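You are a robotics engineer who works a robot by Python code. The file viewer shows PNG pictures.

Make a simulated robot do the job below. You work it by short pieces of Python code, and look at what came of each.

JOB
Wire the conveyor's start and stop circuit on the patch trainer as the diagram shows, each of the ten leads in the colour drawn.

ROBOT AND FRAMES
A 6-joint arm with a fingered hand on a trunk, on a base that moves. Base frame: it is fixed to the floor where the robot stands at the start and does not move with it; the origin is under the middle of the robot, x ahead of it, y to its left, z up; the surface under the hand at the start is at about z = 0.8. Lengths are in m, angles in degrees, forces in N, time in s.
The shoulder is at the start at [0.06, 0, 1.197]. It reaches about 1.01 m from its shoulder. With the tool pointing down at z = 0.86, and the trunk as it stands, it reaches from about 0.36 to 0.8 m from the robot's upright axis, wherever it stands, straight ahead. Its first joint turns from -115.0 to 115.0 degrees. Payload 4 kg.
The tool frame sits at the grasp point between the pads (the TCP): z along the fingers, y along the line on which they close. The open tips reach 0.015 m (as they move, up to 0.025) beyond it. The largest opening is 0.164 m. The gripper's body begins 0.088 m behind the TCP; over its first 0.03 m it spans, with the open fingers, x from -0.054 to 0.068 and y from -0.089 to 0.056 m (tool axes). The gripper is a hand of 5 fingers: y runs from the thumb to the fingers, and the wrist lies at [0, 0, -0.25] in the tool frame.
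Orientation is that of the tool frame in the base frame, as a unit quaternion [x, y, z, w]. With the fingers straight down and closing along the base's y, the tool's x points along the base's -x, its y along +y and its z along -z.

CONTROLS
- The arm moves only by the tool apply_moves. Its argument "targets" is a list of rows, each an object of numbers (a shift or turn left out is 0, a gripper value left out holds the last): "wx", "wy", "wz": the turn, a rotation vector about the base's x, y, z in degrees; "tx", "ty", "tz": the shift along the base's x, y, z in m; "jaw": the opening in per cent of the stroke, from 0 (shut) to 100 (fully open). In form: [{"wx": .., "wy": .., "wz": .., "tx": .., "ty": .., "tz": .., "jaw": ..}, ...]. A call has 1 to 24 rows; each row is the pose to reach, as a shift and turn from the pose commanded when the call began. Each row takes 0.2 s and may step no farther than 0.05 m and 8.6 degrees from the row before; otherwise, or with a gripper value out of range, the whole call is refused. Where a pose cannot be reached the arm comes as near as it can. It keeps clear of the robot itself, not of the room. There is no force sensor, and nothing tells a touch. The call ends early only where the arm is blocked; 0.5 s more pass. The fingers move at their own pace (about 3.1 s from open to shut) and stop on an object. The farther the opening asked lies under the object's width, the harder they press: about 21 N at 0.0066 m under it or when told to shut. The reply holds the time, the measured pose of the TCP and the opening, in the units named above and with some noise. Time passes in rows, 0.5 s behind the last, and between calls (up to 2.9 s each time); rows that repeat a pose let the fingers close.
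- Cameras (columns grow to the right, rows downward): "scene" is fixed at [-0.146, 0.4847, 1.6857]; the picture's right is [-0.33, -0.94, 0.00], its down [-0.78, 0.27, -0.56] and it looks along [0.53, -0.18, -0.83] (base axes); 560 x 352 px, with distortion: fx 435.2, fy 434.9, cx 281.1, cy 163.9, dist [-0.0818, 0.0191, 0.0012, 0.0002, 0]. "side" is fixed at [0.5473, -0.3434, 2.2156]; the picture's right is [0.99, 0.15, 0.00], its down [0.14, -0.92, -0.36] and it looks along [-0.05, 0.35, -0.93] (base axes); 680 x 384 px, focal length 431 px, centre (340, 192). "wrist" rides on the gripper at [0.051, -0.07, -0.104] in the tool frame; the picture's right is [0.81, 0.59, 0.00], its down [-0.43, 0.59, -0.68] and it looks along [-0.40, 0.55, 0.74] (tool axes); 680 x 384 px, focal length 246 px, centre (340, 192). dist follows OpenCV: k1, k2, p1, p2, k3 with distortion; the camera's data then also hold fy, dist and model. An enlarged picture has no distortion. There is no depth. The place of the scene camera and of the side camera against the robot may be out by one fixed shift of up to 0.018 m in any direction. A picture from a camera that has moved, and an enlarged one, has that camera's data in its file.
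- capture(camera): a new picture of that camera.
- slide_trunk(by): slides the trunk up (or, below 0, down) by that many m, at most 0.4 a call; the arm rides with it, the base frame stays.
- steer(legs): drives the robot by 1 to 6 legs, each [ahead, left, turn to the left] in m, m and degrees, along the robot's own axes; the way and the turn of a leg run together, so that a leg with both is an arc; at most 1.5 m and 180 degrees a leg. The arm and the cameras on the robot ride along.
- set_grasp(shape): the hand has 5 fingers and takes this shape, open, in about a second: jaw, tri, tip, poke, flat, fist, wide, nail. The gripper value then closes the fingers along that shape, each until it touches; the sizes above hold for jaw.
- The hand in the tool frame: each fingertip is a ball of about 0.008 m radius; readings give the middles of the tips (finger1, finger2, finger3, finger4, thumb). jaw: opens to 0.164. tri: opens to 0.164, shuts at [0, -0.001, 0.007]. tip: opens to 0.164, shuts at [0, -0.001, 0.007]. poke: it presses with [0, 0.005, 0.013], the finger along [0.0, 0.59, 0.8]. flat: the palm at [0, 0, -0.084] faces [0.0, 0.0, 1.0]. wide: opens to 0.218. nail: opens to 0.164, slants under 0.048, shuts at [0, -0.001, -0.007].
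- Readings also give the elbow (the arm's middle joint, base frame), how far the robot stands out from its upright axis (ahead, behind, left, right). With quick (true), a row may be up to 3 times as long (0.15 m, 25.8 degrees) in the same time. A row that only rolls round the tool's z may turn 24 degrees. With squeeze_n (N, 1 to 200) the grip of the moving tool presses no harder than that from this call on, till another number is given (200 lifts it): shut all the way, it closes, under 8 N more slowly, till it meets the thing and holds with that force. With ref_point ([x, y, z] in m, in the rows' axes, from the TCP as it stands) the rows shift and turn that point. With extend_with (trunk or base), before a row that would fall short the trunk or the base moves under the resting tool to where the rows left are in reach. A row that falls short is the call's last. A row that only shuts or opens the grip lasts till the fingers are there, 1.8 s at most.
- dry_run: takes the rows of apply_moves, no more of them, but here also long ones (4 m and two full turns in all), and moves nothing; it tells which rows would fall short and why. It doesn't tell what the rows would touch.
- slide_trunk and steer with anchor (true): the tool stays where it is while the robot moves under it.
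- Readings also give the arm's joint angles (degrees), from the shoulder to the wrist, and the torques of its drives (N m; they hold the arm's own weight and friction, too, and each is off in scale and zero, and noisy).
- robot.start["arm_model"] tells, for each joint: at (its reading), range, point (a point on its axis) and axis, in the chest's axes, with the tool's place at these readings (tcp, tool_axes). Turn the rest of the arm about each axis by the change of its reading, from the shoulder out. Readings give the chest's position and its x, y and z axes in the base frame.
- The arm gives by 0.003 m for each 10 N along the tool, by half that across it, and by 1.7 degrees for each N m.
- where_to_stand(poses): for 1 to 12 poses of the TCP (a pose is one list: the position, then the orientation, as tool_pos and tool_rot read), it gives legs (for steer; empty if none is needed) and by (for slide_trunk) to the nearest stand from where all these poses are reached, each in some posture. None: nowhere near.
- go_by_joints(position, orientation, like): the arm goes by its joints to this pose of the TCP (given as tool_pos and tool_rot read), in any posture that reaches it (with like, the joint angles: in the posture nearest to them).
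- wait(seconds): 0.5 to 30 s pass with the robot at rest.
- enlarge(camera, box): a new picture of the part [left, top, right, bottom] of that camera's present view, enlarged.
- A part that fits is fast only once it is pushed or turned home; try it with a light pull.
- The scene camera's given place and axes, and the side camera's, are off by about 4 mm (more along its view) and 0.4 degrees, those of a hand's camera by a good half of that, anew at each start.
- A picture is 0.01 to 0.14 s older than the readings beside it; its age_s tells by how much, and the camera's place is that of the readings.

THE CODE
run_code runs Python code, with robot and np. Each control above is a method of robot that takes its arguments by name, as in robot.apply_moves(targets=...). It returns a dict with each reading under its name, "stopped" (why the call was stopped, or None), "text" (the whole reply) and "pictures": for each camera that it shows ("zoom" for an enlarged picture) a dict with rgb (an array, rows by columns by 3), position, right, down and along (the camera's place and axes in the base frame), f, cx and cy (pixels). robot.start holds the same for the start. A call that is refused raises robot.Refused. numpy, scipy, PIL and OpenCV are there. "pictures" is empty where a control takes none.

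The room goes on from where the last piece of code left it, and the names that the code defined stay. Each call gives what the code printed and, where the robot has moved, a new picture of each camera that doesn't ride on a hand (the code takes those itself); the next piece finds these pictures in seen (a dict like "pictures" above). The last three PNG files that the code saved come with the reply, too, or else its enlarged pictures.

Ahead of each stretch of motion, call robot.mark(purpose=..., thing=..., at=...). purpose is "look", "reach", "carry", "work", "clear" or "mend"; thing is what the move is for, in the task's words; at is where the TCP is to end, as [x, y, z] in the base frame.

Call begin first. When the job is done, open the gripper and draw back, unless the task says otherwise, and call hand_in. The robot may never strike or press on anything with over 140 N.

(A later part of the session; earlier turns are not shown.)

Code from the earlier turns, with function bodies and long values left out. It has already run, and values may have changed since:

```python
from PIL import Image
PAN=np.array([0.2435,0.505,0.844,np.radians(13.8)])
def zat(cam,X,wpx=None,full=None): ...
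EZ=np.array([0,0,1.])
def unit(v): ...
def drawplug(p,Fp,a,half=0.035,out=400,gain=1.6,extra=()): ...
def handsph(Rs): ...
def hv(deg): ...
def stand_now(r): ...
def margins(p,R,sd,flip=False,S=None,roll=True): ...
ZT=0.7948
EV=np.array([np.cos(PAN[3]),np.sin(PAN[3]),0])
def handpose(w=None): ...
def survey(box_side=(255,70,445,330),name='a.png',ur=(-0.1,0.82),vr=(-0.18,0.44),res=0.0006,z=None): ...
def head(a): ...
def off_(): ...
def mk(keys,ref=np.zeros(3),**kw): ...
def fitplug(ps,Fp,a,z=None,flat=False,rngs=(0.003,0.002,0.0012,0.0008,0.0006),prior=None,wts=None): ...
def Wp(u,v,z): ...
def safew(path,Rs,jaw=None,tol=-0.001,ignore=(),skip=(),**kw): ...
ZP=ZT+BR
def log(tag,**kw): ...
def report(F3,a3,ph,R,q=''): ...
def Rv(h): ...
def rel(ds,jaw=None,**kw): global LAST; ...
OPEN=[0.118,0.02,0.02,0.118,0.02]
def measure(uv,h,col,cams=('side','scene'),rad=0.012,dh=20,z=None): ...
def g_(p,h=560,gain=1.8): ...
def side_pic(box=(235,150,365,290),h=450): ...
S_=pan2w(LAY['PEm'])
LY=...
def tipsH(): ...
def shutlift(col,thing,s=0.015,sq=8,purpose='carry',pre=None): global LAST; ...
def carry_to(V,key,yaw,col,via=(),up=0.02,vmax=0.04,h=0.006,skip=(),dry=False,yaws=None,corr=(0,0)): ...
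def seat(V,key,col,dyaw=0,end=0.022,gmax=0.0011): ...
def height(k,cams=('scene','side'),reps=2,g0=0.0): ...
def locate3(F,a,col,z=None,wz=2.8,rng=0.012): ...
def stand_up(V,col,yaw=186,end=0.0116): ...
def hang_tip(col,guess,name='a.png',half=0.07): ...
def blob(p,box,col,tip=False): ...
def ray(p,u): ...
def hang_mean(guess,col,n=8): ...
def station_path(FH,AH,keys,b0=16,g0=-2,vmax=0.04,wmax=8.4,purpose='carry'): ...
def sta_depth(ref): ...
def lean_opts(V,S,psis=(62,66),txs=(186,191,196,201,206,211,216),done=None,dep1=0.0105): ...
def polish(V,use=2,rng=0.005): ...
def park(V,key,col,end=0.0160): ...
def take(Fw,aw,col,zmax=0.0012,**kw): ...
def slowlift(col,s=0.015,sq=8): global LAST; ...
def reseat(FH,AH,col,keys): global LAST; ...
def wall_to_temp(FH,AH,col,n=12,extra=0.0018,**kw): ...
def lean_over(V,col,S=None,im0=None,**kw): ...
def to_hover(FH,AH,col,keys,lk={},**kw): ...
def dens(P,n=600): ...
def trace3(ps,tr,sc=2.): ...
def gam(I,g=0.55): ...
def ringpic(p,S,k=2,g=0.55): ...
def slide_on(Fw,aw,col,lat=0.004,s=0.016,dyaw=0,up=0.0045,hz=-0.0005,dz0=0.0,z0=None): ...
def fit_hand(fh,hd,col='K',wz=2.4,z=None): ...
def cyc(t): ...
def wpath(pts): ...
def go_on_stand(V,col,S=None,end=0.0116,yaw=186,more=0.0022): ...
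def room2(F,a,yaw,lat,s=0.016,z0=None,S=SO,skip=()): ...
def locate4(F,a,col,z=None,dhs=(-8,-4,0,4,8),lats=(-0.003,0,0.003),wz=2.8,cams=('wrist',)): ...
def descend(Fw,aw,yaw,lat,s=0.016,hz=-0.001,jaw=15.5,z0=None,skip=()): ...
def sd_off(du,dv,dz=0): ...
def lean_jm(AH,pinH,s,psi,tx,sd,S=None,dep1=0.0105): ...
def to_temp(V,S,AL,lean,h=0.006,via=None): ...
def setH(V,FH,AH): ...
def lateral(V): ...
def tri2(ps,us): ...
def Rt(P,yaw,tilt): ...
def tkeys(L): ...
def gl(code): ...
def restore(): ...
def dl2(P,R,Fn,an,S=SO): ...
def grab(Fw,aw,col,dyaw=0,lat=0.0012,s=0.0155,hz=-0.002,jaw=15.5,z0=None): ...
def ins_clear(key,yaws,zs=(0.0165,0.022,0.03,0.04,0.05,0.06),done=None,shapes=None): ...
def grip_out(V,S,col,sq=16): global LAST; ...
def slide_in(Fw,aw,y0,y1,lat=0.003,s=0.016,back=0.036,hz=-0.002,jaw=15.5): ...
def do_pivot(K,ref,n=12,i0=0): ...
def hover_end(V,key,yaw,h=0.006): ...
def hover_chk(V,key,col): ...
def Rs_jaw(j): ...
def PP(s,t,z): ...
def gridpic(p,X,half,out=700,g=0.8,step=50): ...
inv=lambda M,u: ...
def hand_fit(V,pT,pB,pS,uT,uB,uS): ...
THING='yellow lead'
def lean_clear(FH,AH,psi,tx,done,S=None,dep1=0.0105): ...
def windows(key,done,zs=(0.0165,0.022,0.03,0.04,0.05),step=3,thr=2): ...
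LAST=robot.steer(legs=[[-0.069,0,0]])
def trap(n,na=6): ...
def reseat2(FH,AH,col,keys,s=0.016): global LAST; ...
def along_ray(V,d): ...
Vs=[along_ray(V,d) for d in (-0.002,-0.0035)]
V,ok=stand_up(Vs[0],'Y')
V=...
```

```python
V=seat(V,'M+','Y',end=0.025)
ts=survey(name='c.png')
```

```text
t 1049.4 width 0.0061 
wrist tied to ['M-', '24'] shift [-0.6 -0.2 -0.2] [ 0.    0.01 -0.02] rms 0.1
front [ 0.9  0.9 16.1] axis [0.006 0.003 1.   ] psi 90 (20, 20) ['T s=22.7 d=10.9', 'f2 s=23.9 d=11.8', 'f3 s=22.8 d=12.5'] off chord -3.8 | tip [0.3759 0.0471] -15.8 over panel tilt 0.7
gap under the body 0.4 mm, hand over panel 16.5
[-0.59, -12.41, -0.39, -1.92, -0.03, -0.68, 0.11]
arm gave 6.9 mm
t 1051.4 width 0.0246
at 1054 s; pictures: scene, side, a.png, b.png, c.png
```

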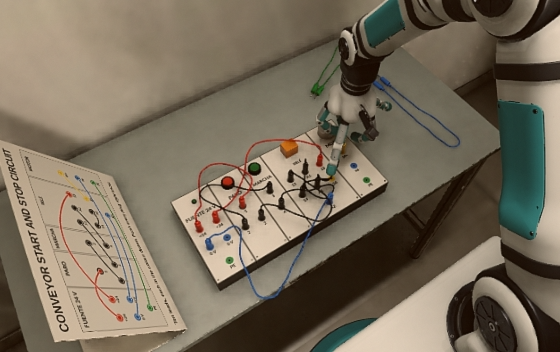

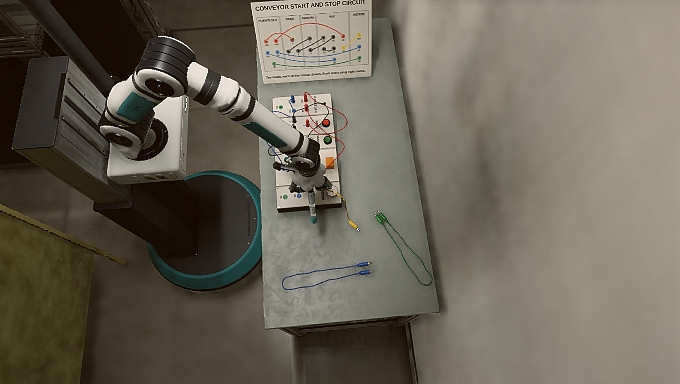

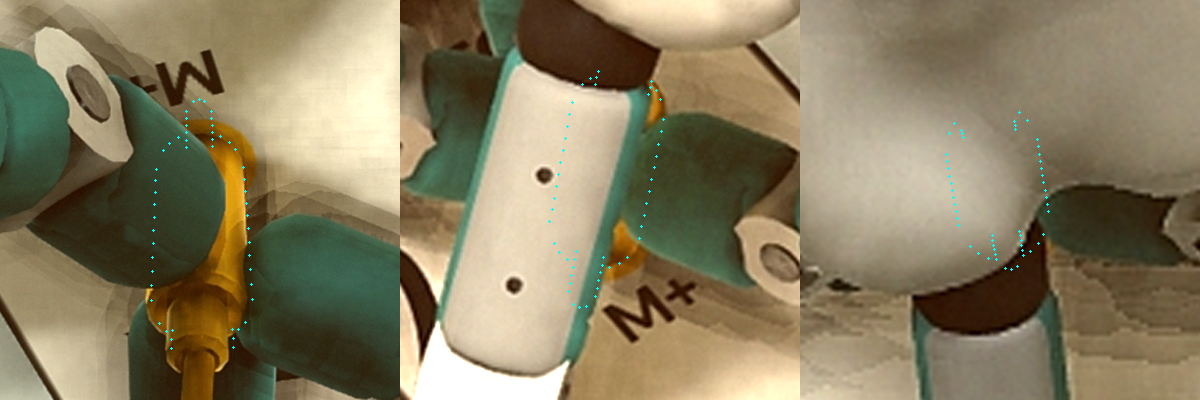

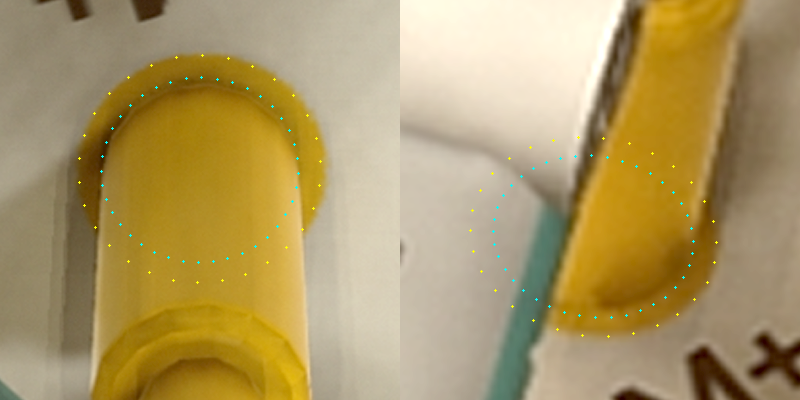

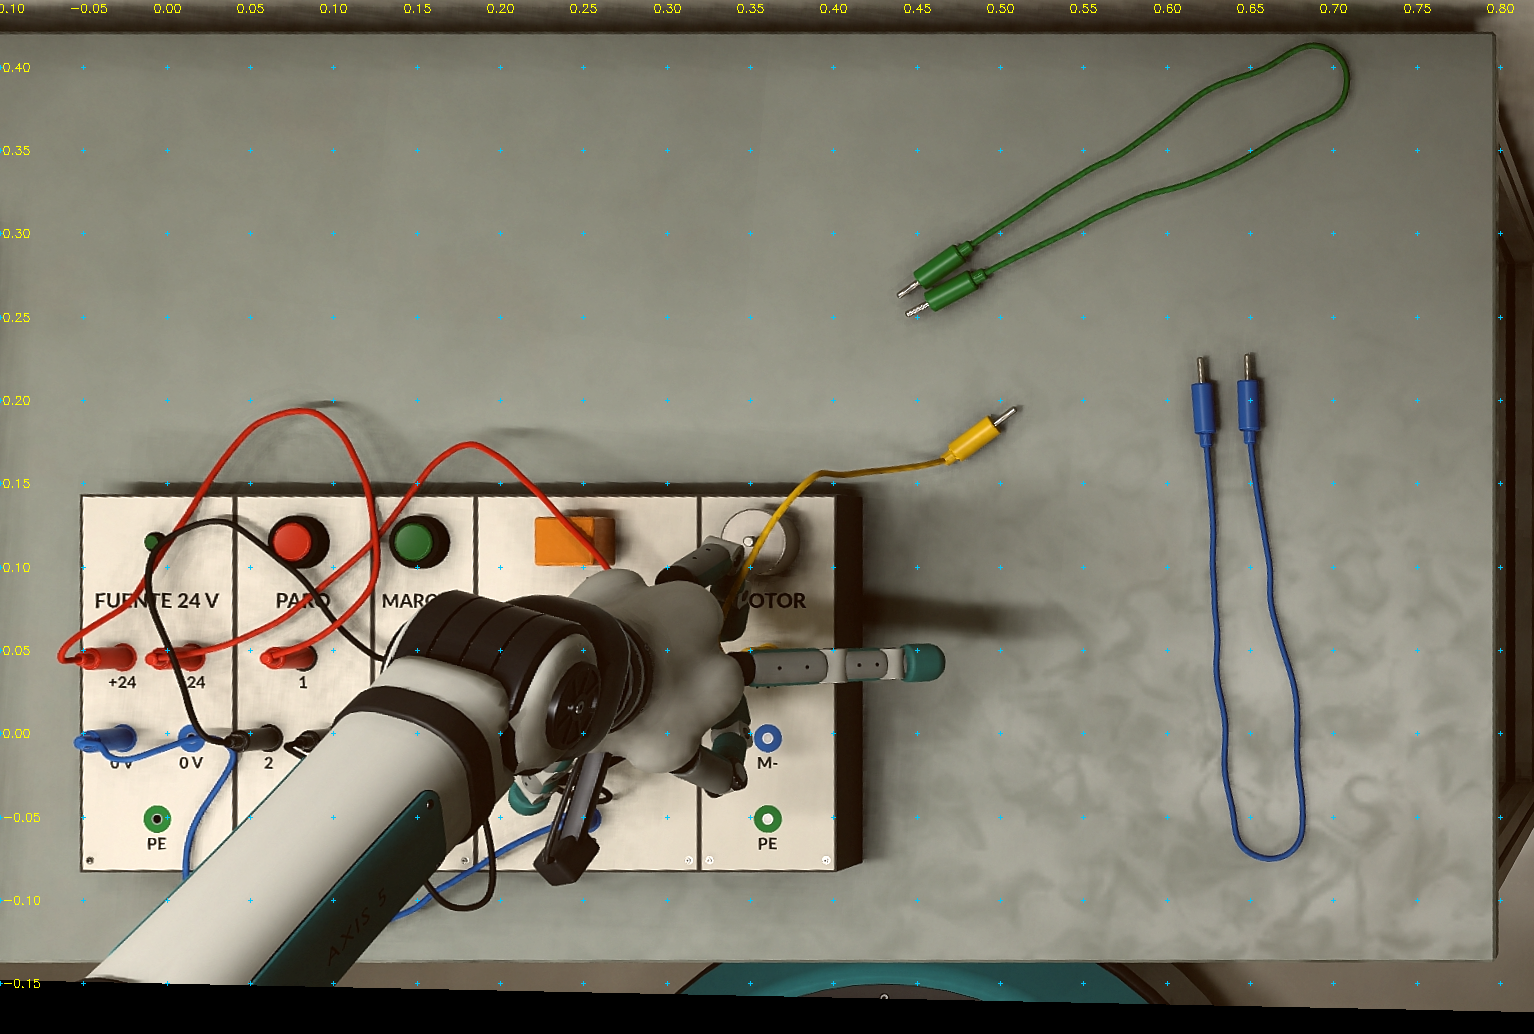

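```python
robot.mark(purpose='reach',thing=THING+': its loose plug',at=list(map(float,Wp(0.484,0.178,ZT+0.002))))
keys=[(Wp(0.377,0.044,PAN[2]+0.135),Rv(196)),(Wp(0.43,0.08,PAN[2]+0.155),Rv(130)),(Wp(0.49,0.15,PAN[2]+0.135),Rv(55)),(Wp(0.495,0.175,ZT+0.115),Rv(28))]
if safew(mk(keys,vmax=0.05,wmax=15,vend=0.3,vstart=0.35),OPEN,jaw=15.5,quick=True):
    print(height('M+')); ts=survey()
    w=robot.capture(camera='wrist')['pictures']['wrist']; Image.fromarray(gam(w['rgb'],0.8)).resize((1360,768)).save('b.png')
```

```text
rows 15 joint margin 25 chest 0.227 step 14 min q5 38 end [ 22.  54.  73.   0.  53. 130.] {}
t 1057.9 err mm [-2.2 -1.6 -1.8] deg 0.41 width 0.0246 q [22.1, 52.9, 0.0, 74.1, 0.3, 53.2, 129.7]
(np.float64(-0.26769529622462046), array([0.4458, 0.1326]), [[17, 10, 8, 7], [17, 10, 7, 8]], 0.17821551755974074)
at 1058 s; pictures: scene, side, a.png, b.png
```

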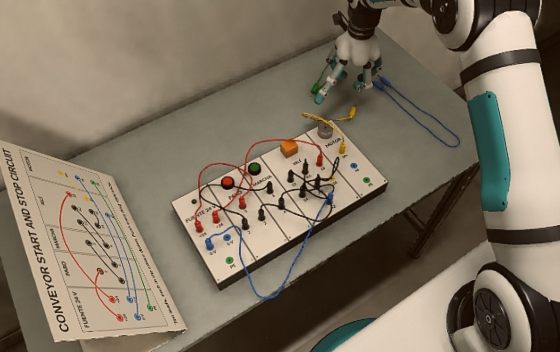

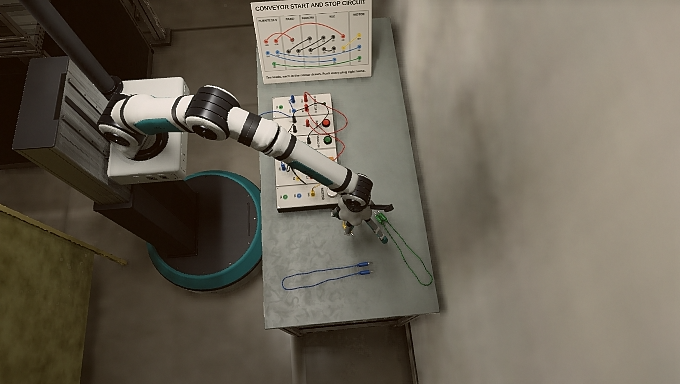

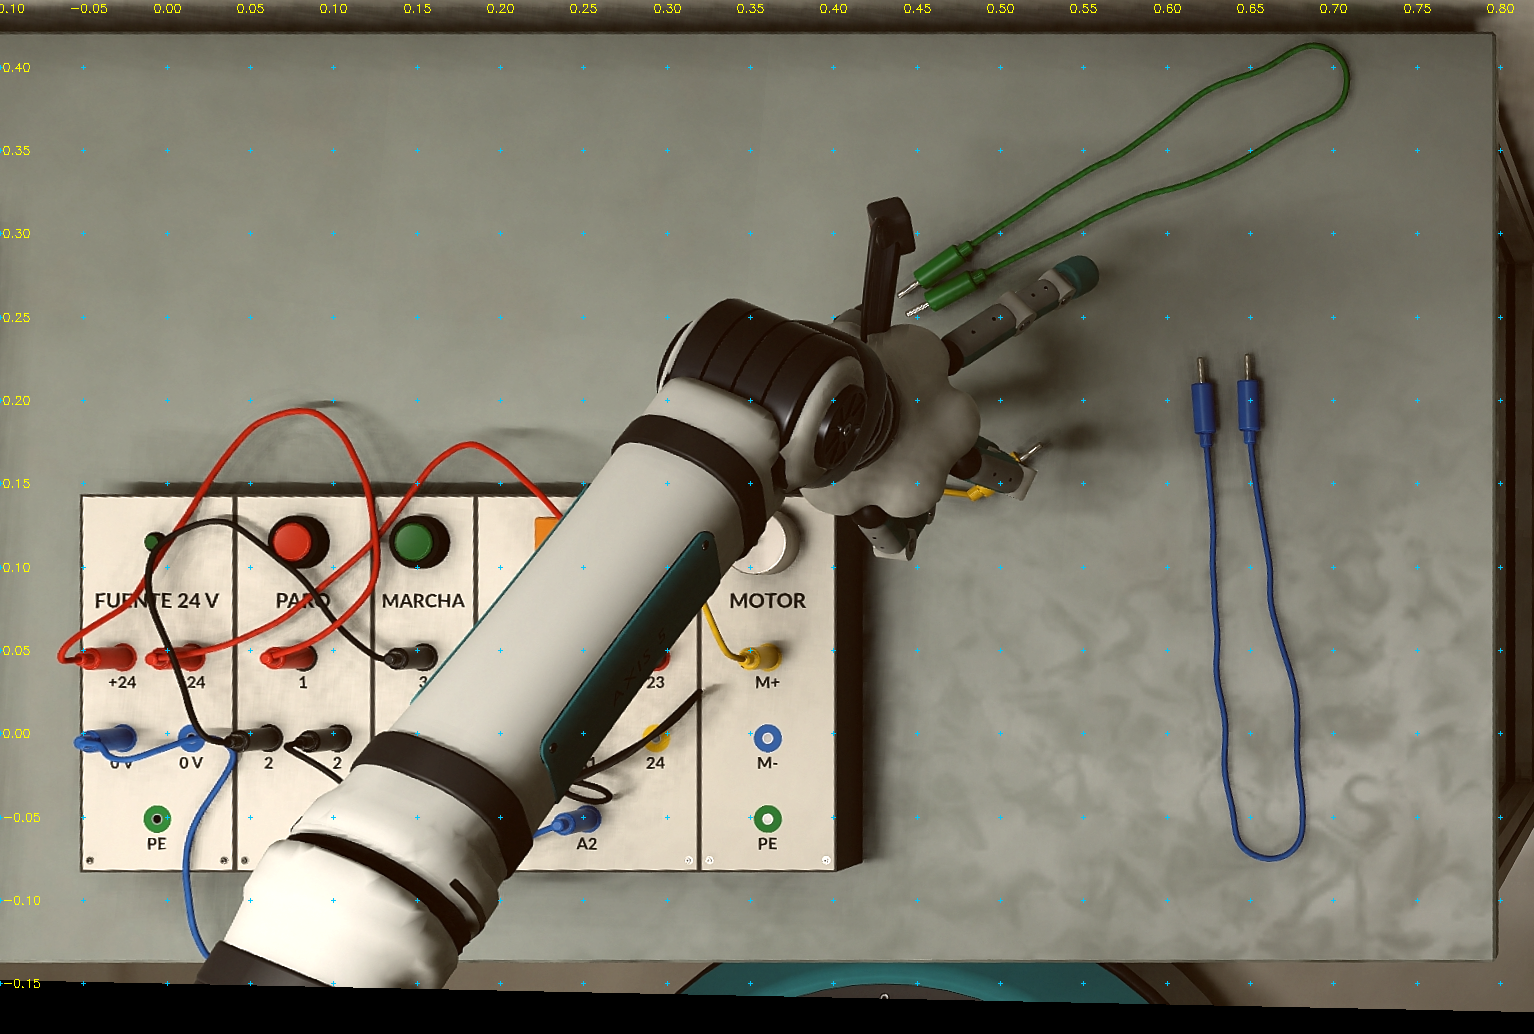

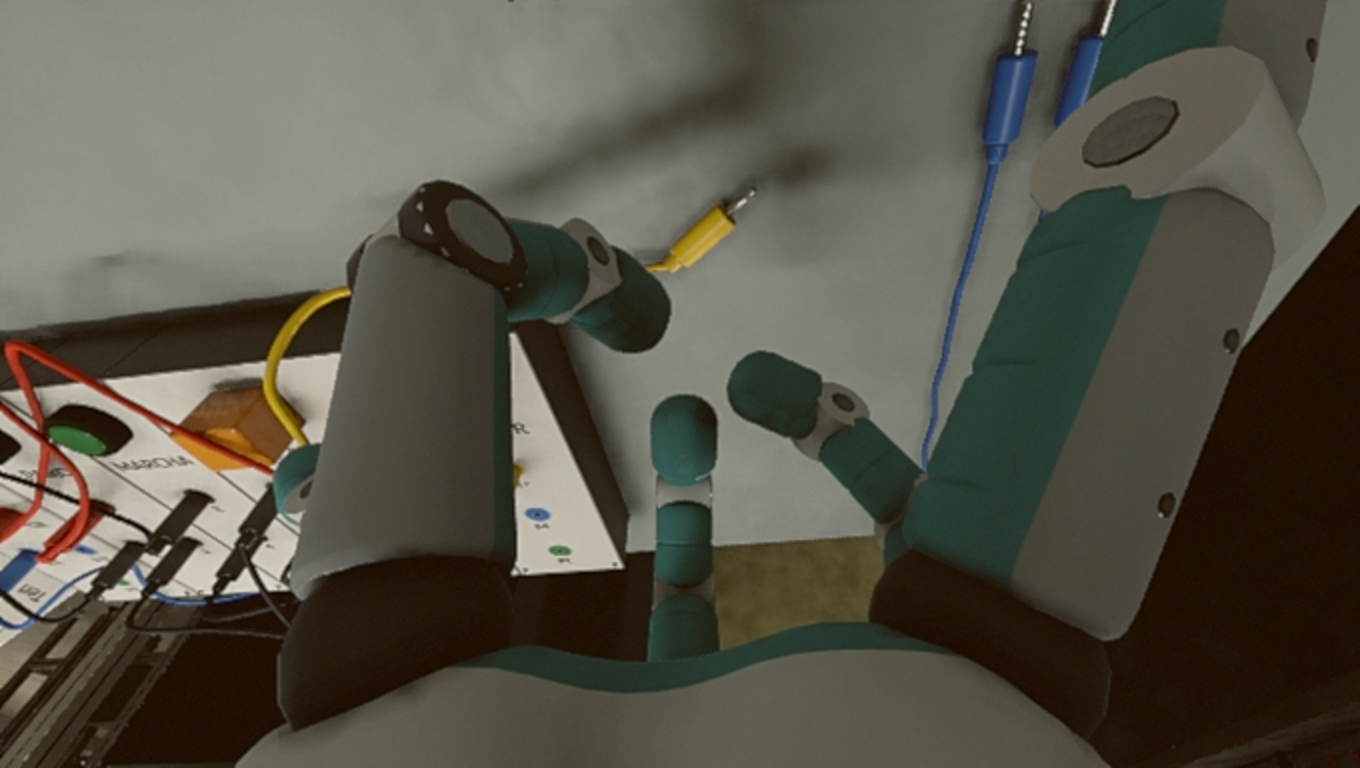

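```python
F,a,im=measure((0.498,0.156),35,'Y',cams=('scene',)); Fw,aw=locate4(F,a,'Y',dhs=(-4,0,4),lats=(-0.003,0,0.003))
LY['Bb1']=((0.621,0.21),92)
def search(F,a,dys,jaws=(15.5,17.5),s=0.015,skip=()):
  for j in jaws:
    S=handsph(Rs_jaw(j))
    for dy in dys:
        best=None
        for lat in np.arange(-0.004,0.008,0.0005):
            Rp=Rv(head(a)+dy); P0=F-s*a+lat*Rp[:,1]; P0[2]=ZT
            c=min(min(x[0] for x in dl2(P0+h*EZ,Rp,F,a,S)) for h in (0,0.002,0.004))
            if best is None or c>best[0]: best=(c,lat,P0,Rp)
        c,lat,P0,Rp=best; m=margins(P0-off_(),Rp,stand_now(LAST))
        print(j,dy,'plug %.1f lat %.1f'%(c,lat*1000),room2(F,a,head(a)+dy,lat,s=s,S=S,skip=skip),None if m[0] is None else np.round(m[0]))
search(Fw,aw,(-12,-15,-18,-21,-24))
ims=[g_(zat(c,Wp(0.42,0.13,ZT+0.04),w),450,1.4) for c,w in (('scene',110),)]; Image.fromarray(np.hstack(ims)).save('b.png')
```

```text
plug [0.5214 0.1717] heading 38 (15, 19) [0.95] 1
[0.5132 0.1651] heading 33 (9, 10) 2.2 in hand [ 13.9  14.6 106.9] [ 1.   -0.09 -0.01]
15.5 -12 plug 3.7 lat 3.5 ({'panel': -4.0}, array([-112.,  -36.,  -12.])) [ 23.  63.  74.   0.  43. 136.]
15.5 -15 plug 3.1 lat 4.0 ({'panel': 1.6, 'Bb1': 10.8}, array([-112.,  -36.,  -12.])) [ 23.  63.  74.   0.  43. 139.]
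15.5 -18 plug 2.8 lat 4.0 ({'panel': 7.4, 'Bb1': 5.9}, array([-90., -29., -48.])) [ 23.  63.  74.   0.  43. 142.]
15.5 -21 plug 2.4 lat 4.0 ({'Bb1': 2.0}, array([-90., -29., -48.])) [ 23.  63.  74.   0.  43. 145.]
15.5 -24 plug 2.0 lat 4.0 ({'Bb1': -0.6}, array([-90., -29., -48.])) [ 23.  63.  74.   0.  43. 148.]
17.5 -12 plug 5.1 lat 3.5 ({'panel': -4.0}, array([-112.,  -36.,  -12.])) [ 23.  63.  74.   0.  43. 136.]
17.5 -15 plug 4.7 lat 4.0 ({'panel': 1.6, 'Bb1': 10.8}, array([-112.,  -36.,  -12.])) [ 23.  63.  74.   0.  43. 139.]
17.5 -18 plug 4.3 lat 4.0 ({'panel': 7.4, 'Bb1': 5.9}, array([-90., -29., -48.])) [ 23.  63.  74.   0.  43. 142.]
17.5 -21 plug 4.0 lat 4.0 ({'Bb1': 2.0}, array([-90., -29., -48.])) [ 23.  63.  74.   0.  43. 145.]
17.5 -24 plug 3.1 lat 4.5 ({'Bb1': -0.6}, array([-90., -29., -48.])) [ 23.  63.  74.   0.  43. 148.]
at 1058 s; pictures: a.png, b.png
```

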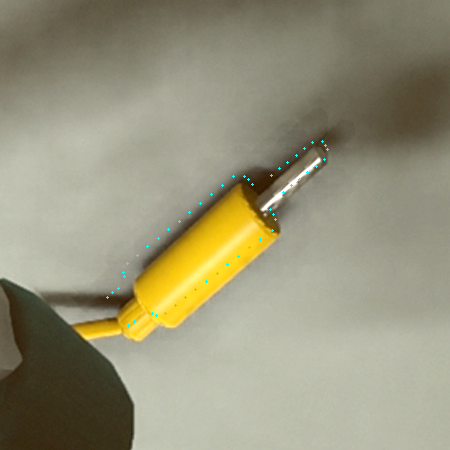

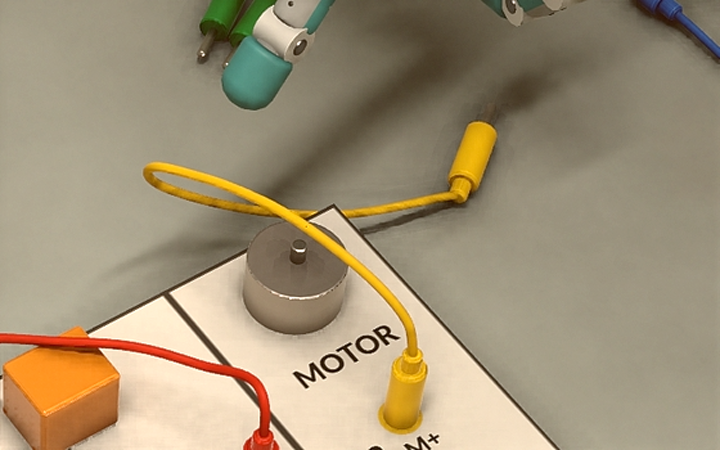

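```python
Fw=Wp(0.514,0.163,ZP); aw=hv(38); Rp=Rv(15); H=Fw-0.0135*aw+0.003*Rp[:,1]; H[2]=ZT+0.055
robot.mark(purpose='reach',thing=THING+': its loose plug',at=list(map(float,H-0.053*EZ)))
if safew(mk([(H+0.025*EZ+0.004*EV,Rv(18)),(H,Rp)],vmax=0.025,wmax=8,vend=0.3),OPEN,jaw=17):
    Fw,aw=locate4(Fw,aw,'Y',dhs=(-6,-3,0,3,6),lats=(-0.003,0,0.003))
    search(Fw,aw,[15-head(aw)],jaws=(17,),s=0.0135)
    ims=[g_(zat(c,Wp(0.42,0.13,ZT+0.04),w),450,1.4) for c,w in (('scene',110),)]; Image.fromarray(np.hstack(ims)).save('b.png')
```

```text
rows 5 joint margin 29 chest 0.332 step 4 min q5 46 end [ 23.  57.  77.   0.  46. 141.] {'motor': 15, 'panel': 17}
t 1059.4 err mm [ 3.   2.1 -0.7] deg 0.39 width 0.0264 q [23.4, 56.8, 0.0, 76.7, 0.0, 46.3, 141.2]
[0.5139 0.1648] heading 37 (34, 37) 3.5 in hand [11.7 -6.6 47.7] [ 0.93 -0.37  0.  ]
17 -21.934060919133266 plug 3.0 lat 4.5 ({'panel': 6.4, 'Bb1': 3.3}, array([-90., -29., -48.])) [ 23.  63.  74.   0.  43. 141.]
at 1059 s; pictures: scene, side, a.png, b.png
```

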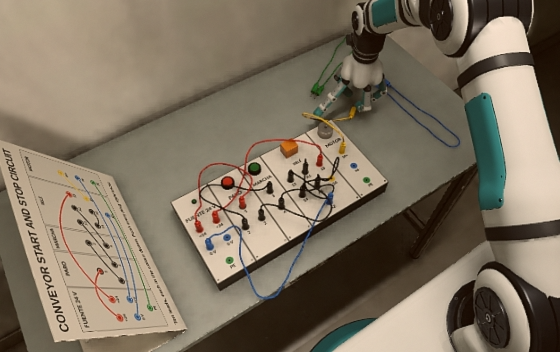

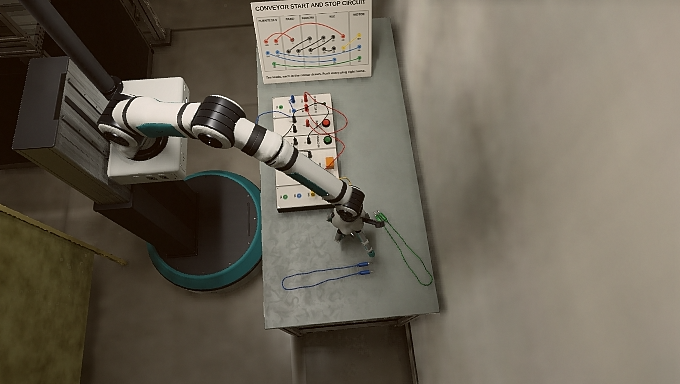

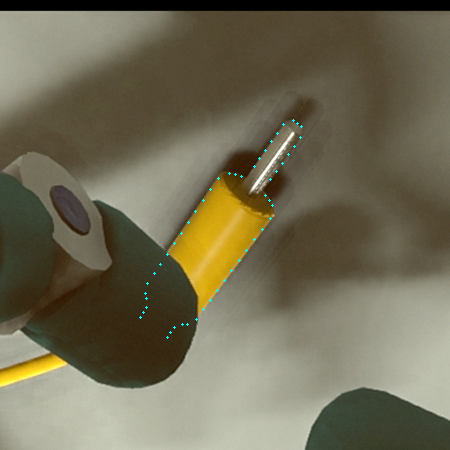

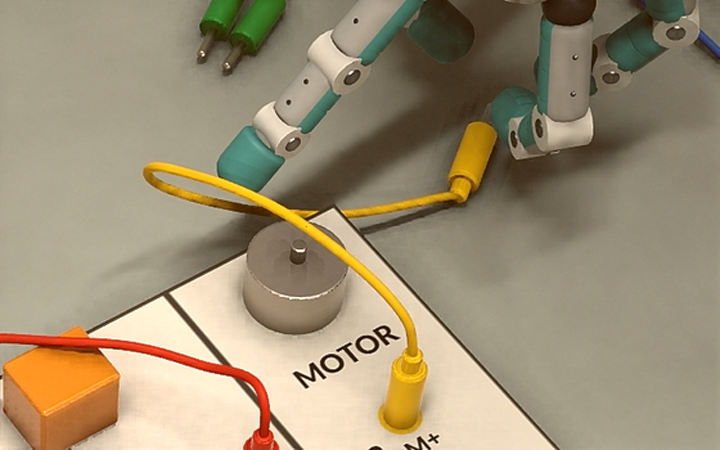

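```python
if descend(Fw,aw,14.5,0.004,s=0.0135,hz=-0.0012,jaw=17):
    Fn,an=locate4(Fw,aw,'Y',dhs=(-10,-5,0,5),lats=(-0.004,0,0.004))
    ims=[g_(zat(c,Wp(0.42,0.13,ZT+0.04),w),450,1.4) for c,w in (('scene',110),)]; Image.fromarray(np.hstack(ims)).save('b.png')
```

```text
rows 7 joint margin 30 chest 0.326 step 1 min q5 42 end [ 23.  64.  74.   0.  42. 142.] {'motor': 17, 'panel': 8, 'table': -6}
t 1061.0 err mm [-0.8 -0.   2.4] deg 0.27 width 0.0276 q [23.5, 62.9, 0.0, 74.3, 0.0, 42.7, 141.6]
hand over surface 1.4 [-0.7 -0.4  2.6] torques [-28.16, -0.64, -5.82] [-23.2, -0.54, -4.4]
[0.5172 0.1609] heading 37 (38, 47) 4.7 in hand [14.8 -5.4 -5.1] [ 0.92 -0.39  0.  ]
at 1061 s; pictures: scene, side, a.png, b.png
```

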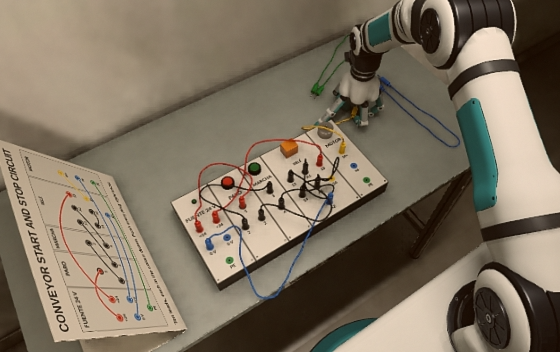

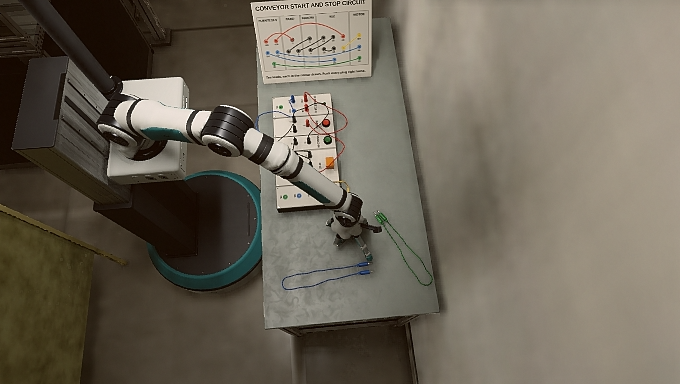

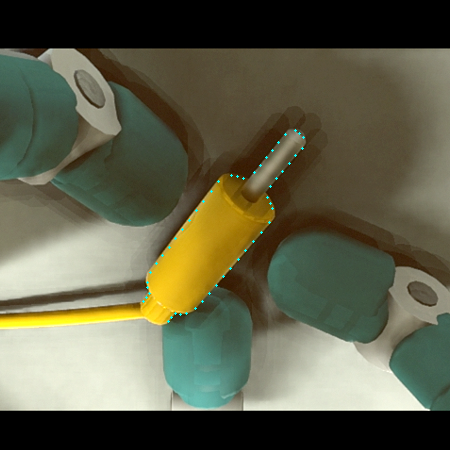

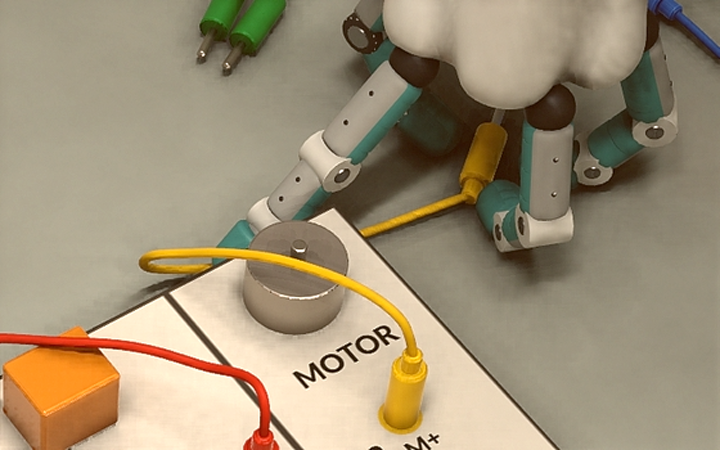

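```python
print(LAST['joint torques'],np.round(np.array(LAST['fingertips'])*1000,1)); ph,R=handpose(); print(np.round(((np.array(LAST['fingertips'])@R.T+ph)[:,2]-ZT)*1000,1),np.round(R[:,2],3))
LAST=robot.apply_moves(targets=[{'jaw':0}],squeeze_n=3); print(LAST['gripper_width']); log('shut')
Fn,an=locate4(ph+R@np.array([0.017,-0.002,-0.005]),R[:,0]*[1,1,0],'Y',dhs=(-4,0,4,8,14),lats=(-0.002,0,0.002))
```

```text
[-1.04, -23.2, -0.54, -4.4, 0.03, -0.45, 0.07] [[ 113.5  -36.7  -12.2]
 [  12.7   17.4   -6.7]
 [ -12.8   17.9   -7.3]
 [-113.1  -37.7  -11.2]
 [  -0.1  -21.9   -8.7]]
[13.7  8.2  8.8 12.5 10.1] [-0.001 -0.002 -1.   ]
0.0159
shut tips R [119.3  14.1  16.2 119.2  14.9] z [-12.2  -8.   -7.7 -11.2  -8.1] az [ -18.   51.  126. -162.  -88.] tq [0.1, -24.37, -0.94, -3.69, 0.19, -0.36, 0.01]
[0.5253 0.1611] heading 20 (26, 31) 5.0 in hand [22.3 -2.9 -6.3] [ 1.  -0.1  0. ]
at 1062 s; pictures: scene, side, a.png
```

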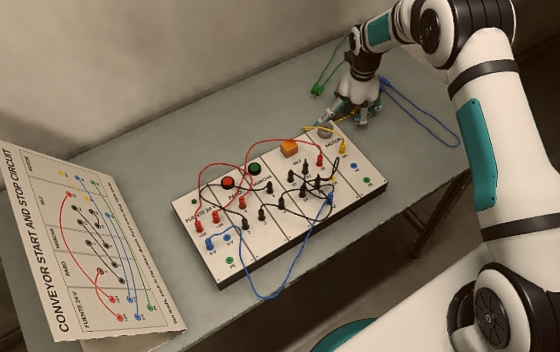

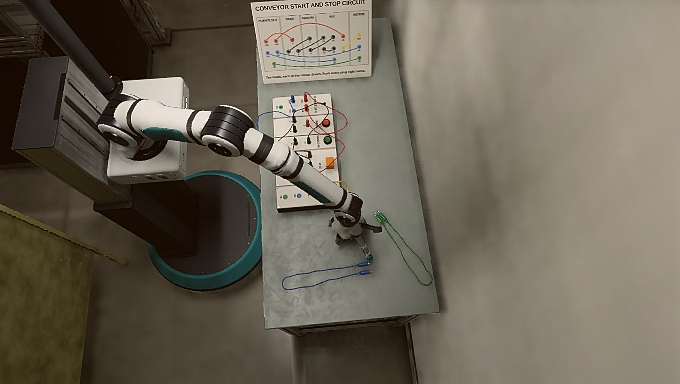

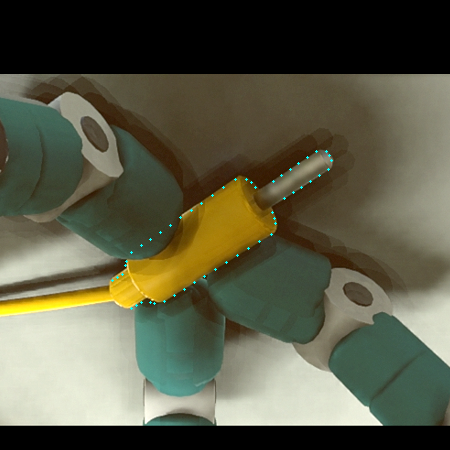

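```python
robot.mark(purpose='reach',thing=THING+': slide the fingers to the middle of the plug',at=list(map(float,ph+0.006*R[:,0])))
ex,ey=R[:,0],R[:,1]
rel([0.0015*EZ,0.003*EZ+0.001*ey,0.003*EZ+0.0015*ey+0.004*ex,0.0015*EZ+0.0005*ey+0.0062*ex,0.0003*EZ+0.0062*ex],jaw=[14,14,14,14,14],squeeze_n=3)
ph,R=handpose(); print('hand over surface %.1f'%((ph[2]-ZT)*1000),LAST['joint torques'])
Fn,an=locate4(Fn,an,'Y',dhs=(-4,0,4,8),lats=(-0.003,0,0.003))
```

```text
t 1063.1 width 0.0237 
hand over surface 0.5 [-0.4, -25.32, -0.99, -5.44, 0.05, -0.43, 0.05]
[0.5284 0.1614] heading 26 (35, 41) 6.1 in hand [20.1 -3.4 -6. ] [ 0.98 -0.19 -0.  ]
at 1063 s; pictures: scene, side, a.png
```

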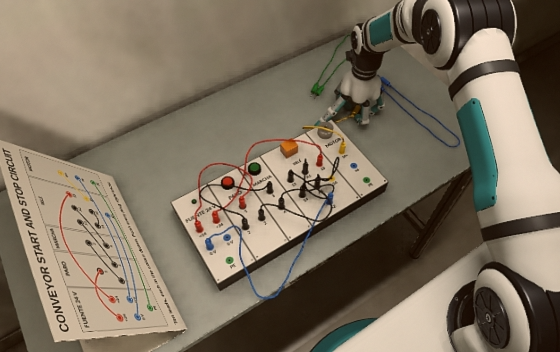

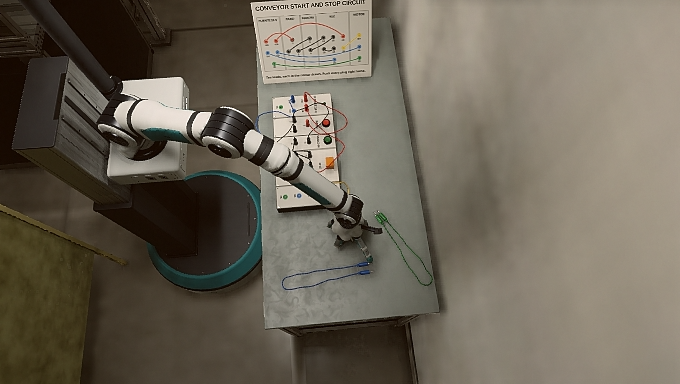

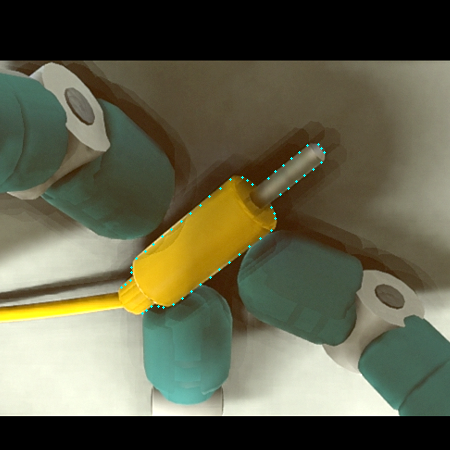

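```python
ph,R=handpose(); d=hv(114); A=ph.copy(); A[2]=ZT+0.002
keys=[(A+0.002*d,Rv(15)),(A+0.022*d,Rv(17)),(A+0.043*d,Rv(19))]
robot.mark(purpose='reach',thing=THING+': roll its plug clear of the panel',at=list(map(float,keys[-1][0])))
if safew(mk(keys,vmax=0.011,wmax=5,vend=0.4,vstart=0.5),OPEN,jaw=14,ignore=('table',)):
    ph,R=handpose(); print('hand over surface %.1f'%((ph[2]-ZT)*1000),LAST['joint torques'][1:4])
    Fn,an=locate4(Fn+0.043*d,hv(26),'Y',dhs=(-12,-6,0,6),lats=(-0.004,0,0.004))
    ims=[g_(zat(c,Wp(0.42,0.13,ZT+0.04),w),450,1.4) for c,w in (('scene',110),)]; Image.fromarray(np.hstack(ims)).save('b.png')
```

```text
rows 6 joint margin 31 chest 0.329 step 2 min q5 43 end [ 21.  68.  64.   0.  48. 140.] {'motor': 27, 'panel': 11, 'table': -2}
t 1064.8 err mm [ 0.1 -1.3 -2.6] deg 0.47 width 0.0242 q [21.2, 67.7, 0.0, 64.2, 0.0, 47.8, 140.1]
hand over surface 0.0 [-26.69, -0.89, -6.18]
[0.5139 0.1966] heading 15 (41, 47) 6.1 in hand [21.5  2.3 -6.5] [1.   0.06 0.  ]
at 1065 s; pictures: scene, side, a.png, b.png
```

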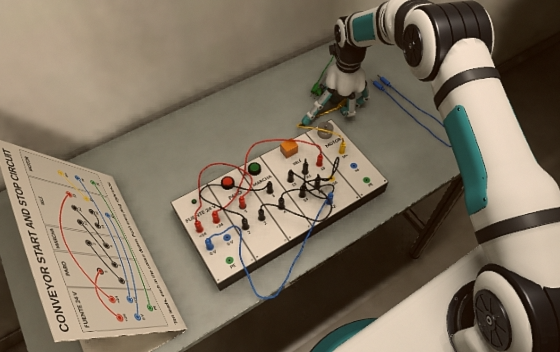

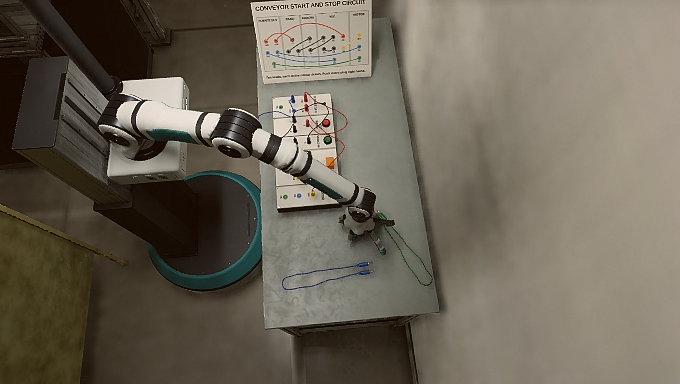

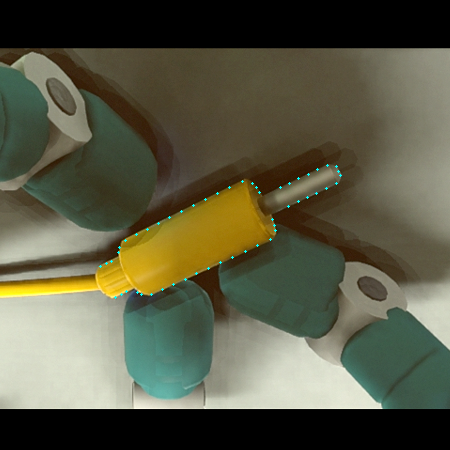

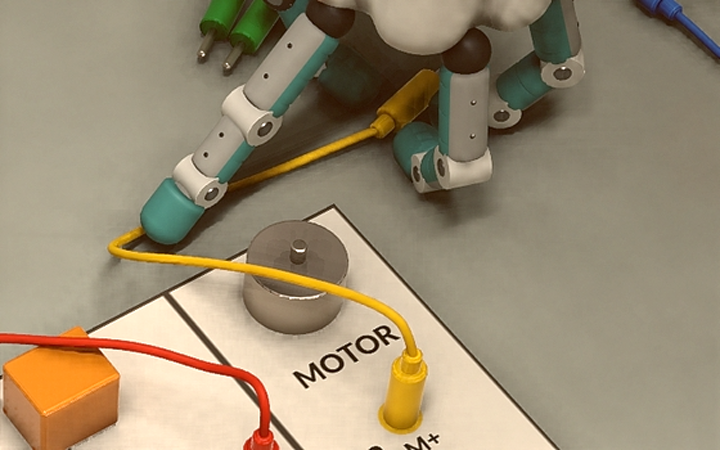

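```python
def slide_mid(Fn,an,col,dy=10,jaw=15,s=0.0152,up=0.003):
    ph,R=handpose(); f2p=np.array(LAST['fingertips'][1])*[1,1,0]; R1=Rv(head(an)+dy); Rm=Rv(head(an)+dy-2)
    P0=Fn-s*an+0.001*R1[:,1]; P0[2]=ZT-0.0003
    Pm=ph+R@f2p-Rm@f2p+0.0005*Rm[:,1]+0.001*an; Pm[2]=ZT+up
    robot.mark(purpose='reach',thing=THING,at=list(map(float,P0)))
    if not safew(mk([(Pm,Rm),(P0-0.001*an+up*0.8*EZ,R1),(P0,R1)],vmax=0.005,wmax=5,vend=0.4,vstart=0.6),OPEN,jaw=jaw,ignore=('table',)): return None,None
    ph,R=handpose(); print('hand over surface %.1f'%((ph[2]-ZT)*1000),LAST['joint torques'][1:4])
    return locate4(Fn,an,col,dhs=(-6,0,6),lats=(-0.003,0,0.003))
Fn,an=slide_mid(Fn,an,'Y',dy=11)
ph,R=handpose(); c=R.T@(Fn-0.016*an-ph)
if abs(c[0])<0.0024 and abs(c[1])<0.006 and ph[2]-ZT<0.0013:
    FH,AH,im=shutlift('Y',THING,0.016+c[0]); Image.fromarray(gam(im,0.8)).save('b.png')
```

```text
rows 5 joint margin 33 chest 0.352 step 4 min q5 47 end [ 22.  69.  63.   0.  48. 132.] {'panel': 23, 'table': -5}
t 1066.3 err mm [ 1.1 -0.2  1.5] deg 0.40 width 0.0242 q [21.9, 67.9, 0.0, 63.9, 0.4, 48.0, 131.4]
hand over surface 1.1 [-27.18, -1.14, -6.03]
[0.5182 0.196 ] heading 5 (37, 41) 5.9 in hand [17.5  3.3 -5.5] [ 0.93  0.36 -0.  ]
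at 1066 s; pictures: scene, side, a.png
```

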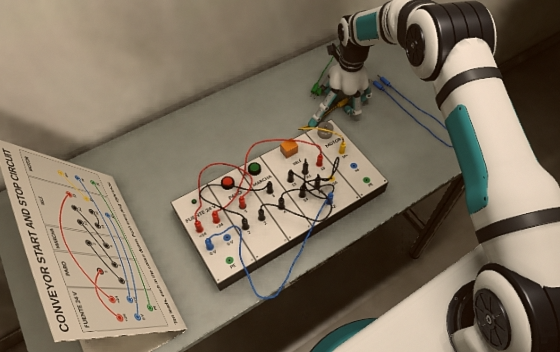

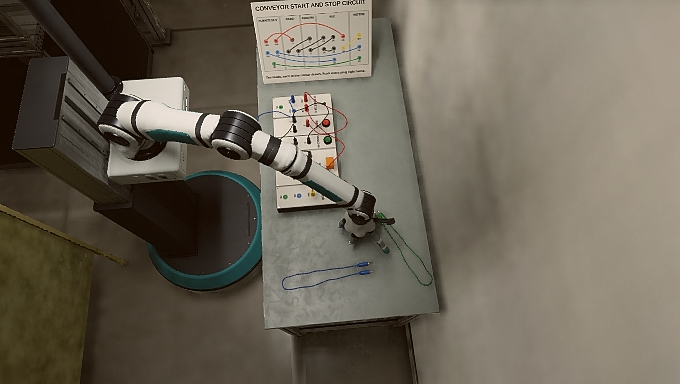

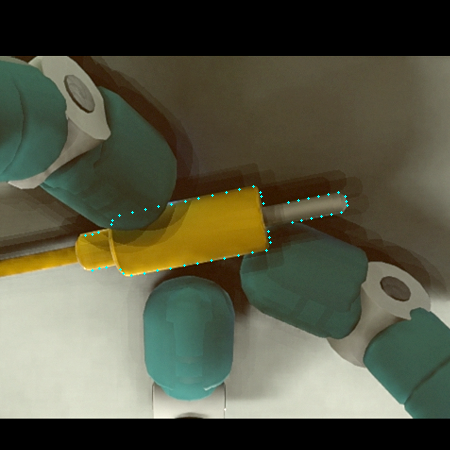

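```python
d=-0.0009*EZ-0.0012*R[:,1]
LAST=robot.apply_moves(targets=[dict(tx=float(d[0]),ty=float(d[1]),tz=float(d[2]),wz=-7.0,jaw=13)],squeeze_n=3)
FH,AH,im=shutlift('Y',THING,0.0165); Image.fromarray(gam(im,0.8)).save('a.png')
ims=[g_(zat(c,Wp(0.42,0.13,ZT+0.04),w),450,1.4) for c,w in (('scene',110),)]; Image.fromarray(np.hstack(ims)).save('b.png')
```

```text
shut 0.0229 1067.7
look first
at 1068 s; pictures: scene, side, a.png, b.png
```

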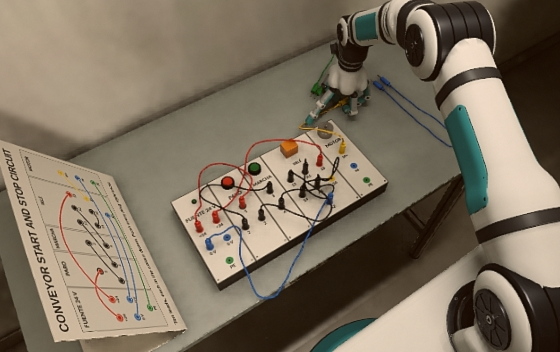

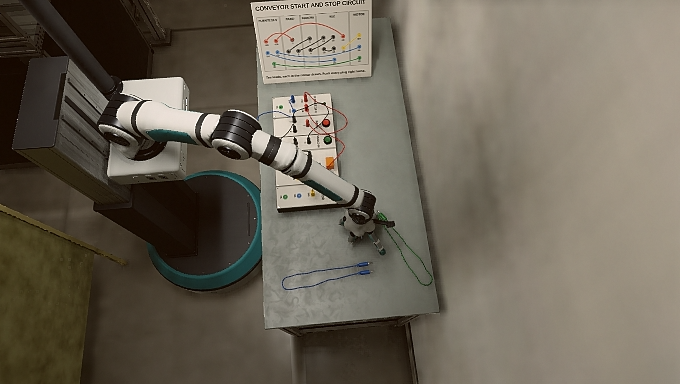

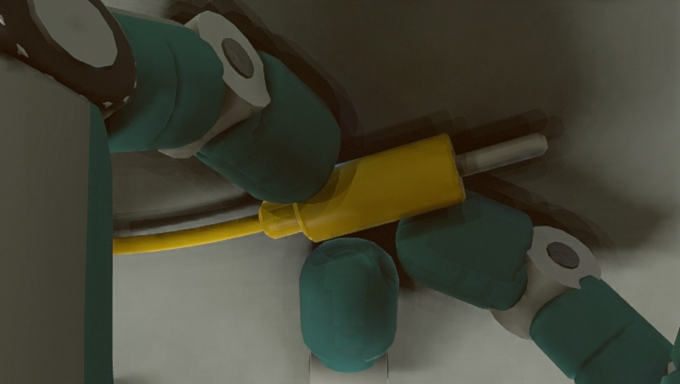

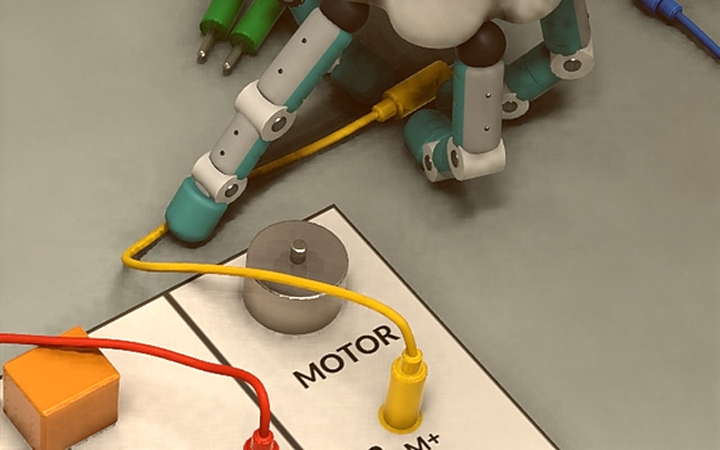

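```python
print(np.round(np.array(LAST['fingertips'])*1000,1),LAST['joint torques']); ph,R=handpose(); print((ph[2]-ZT)*1000)
Fn,an=locate4(ph+R@np.array([0.018,0,-0.006]),R[:,0]*[1,1,0],'Y',dhs=(-15,-10,-5,0,5),lats=(-0.003,0,0.003))
```

```text
[[ 107.   -34.6   -5.5]
 [  11.6   13.4   -9.2]
 [  -9.8   14.4   -8.9]
 [-107.3  -34.6   -6.7]
 [   0.4  -18.2   -8.5]] [0.24, -26.06, -1.61, -5.05, 0.15, 0.17, 0.04]
1.8516150617500227
[0.5221 0.1973] heading 4 (32, 44) 4.9 in hand [22.7  4.5 -4.7] [ 0.96  0.26 -0.  ]
at 1068 s; pictures: a.png
```

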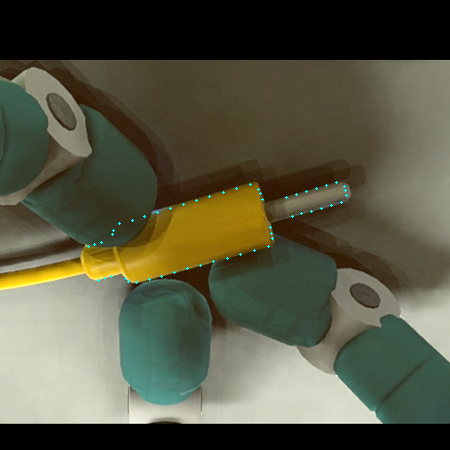

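```python
R1=Rv(6); P0=Fn-0.015*an+0.0012*R1[:,1]; P0[2]=ZT-0.0003; ph,R=handpose()
robot.mark(purpose='mend',thing=THING+': take a spare finger off its cord and grip anew',at=list(map(float,P0)))
k=0.0015*EZ
keys=[(ph+0.003*EZ+k,R),(np.r_[(ph+0.001*an)[:2],ZT+0.008]+k,Rv(16)),(P0-0.002*an+0.008*EZ+k,Rv(8)),(P0+0.004*EZ+k,R1),(P0+k,R1)]
if safew(mk(keys,vmax=0.005,wmax=5,vend=0.4,vstart=0.6),OPEN,jaw=15.5,ignore=('table',)):
    ph,R=handpose(); print('hand over surface %.1f'%((ph[2]-ZT)*1000),LAST['joint torques'][1:4])
    Fn,an=locate4(Fn,an,'Y',dhs=(-6,0,6,12),lats=(-0.003,0,0.003))
    ims=[g_(zat(c,Wp(0.42,0.13,ZT+0.04),w),450,1.4) for c,w in (('scene',110),)]; Image.fromarray(np.hstack(ims)).save('b.png')
```

```text
rows 7 joint margin 20 chest 0.353 step 5 min q5 48 end [ 22.  70.  61.   0.  49. 152.] {'table': -3}
t 1069.6 err mm [-0.6 -0.6 -0.3] deg 0.45 width 0.0265 q [22.3, 68.8, 0.0, 62.0, 0.1, 49.0, 152.0]
hand over surface 0.7 [-26.33, -1.29, -5.09]
[0.5159 0.1935] heading -6 (10, 15) 1.7 in hand [ 9.3  1.3 -5.8] [0.98 0.2  0.  ]
at 1070 s; pictures: scene, side, a.png, b.png
```

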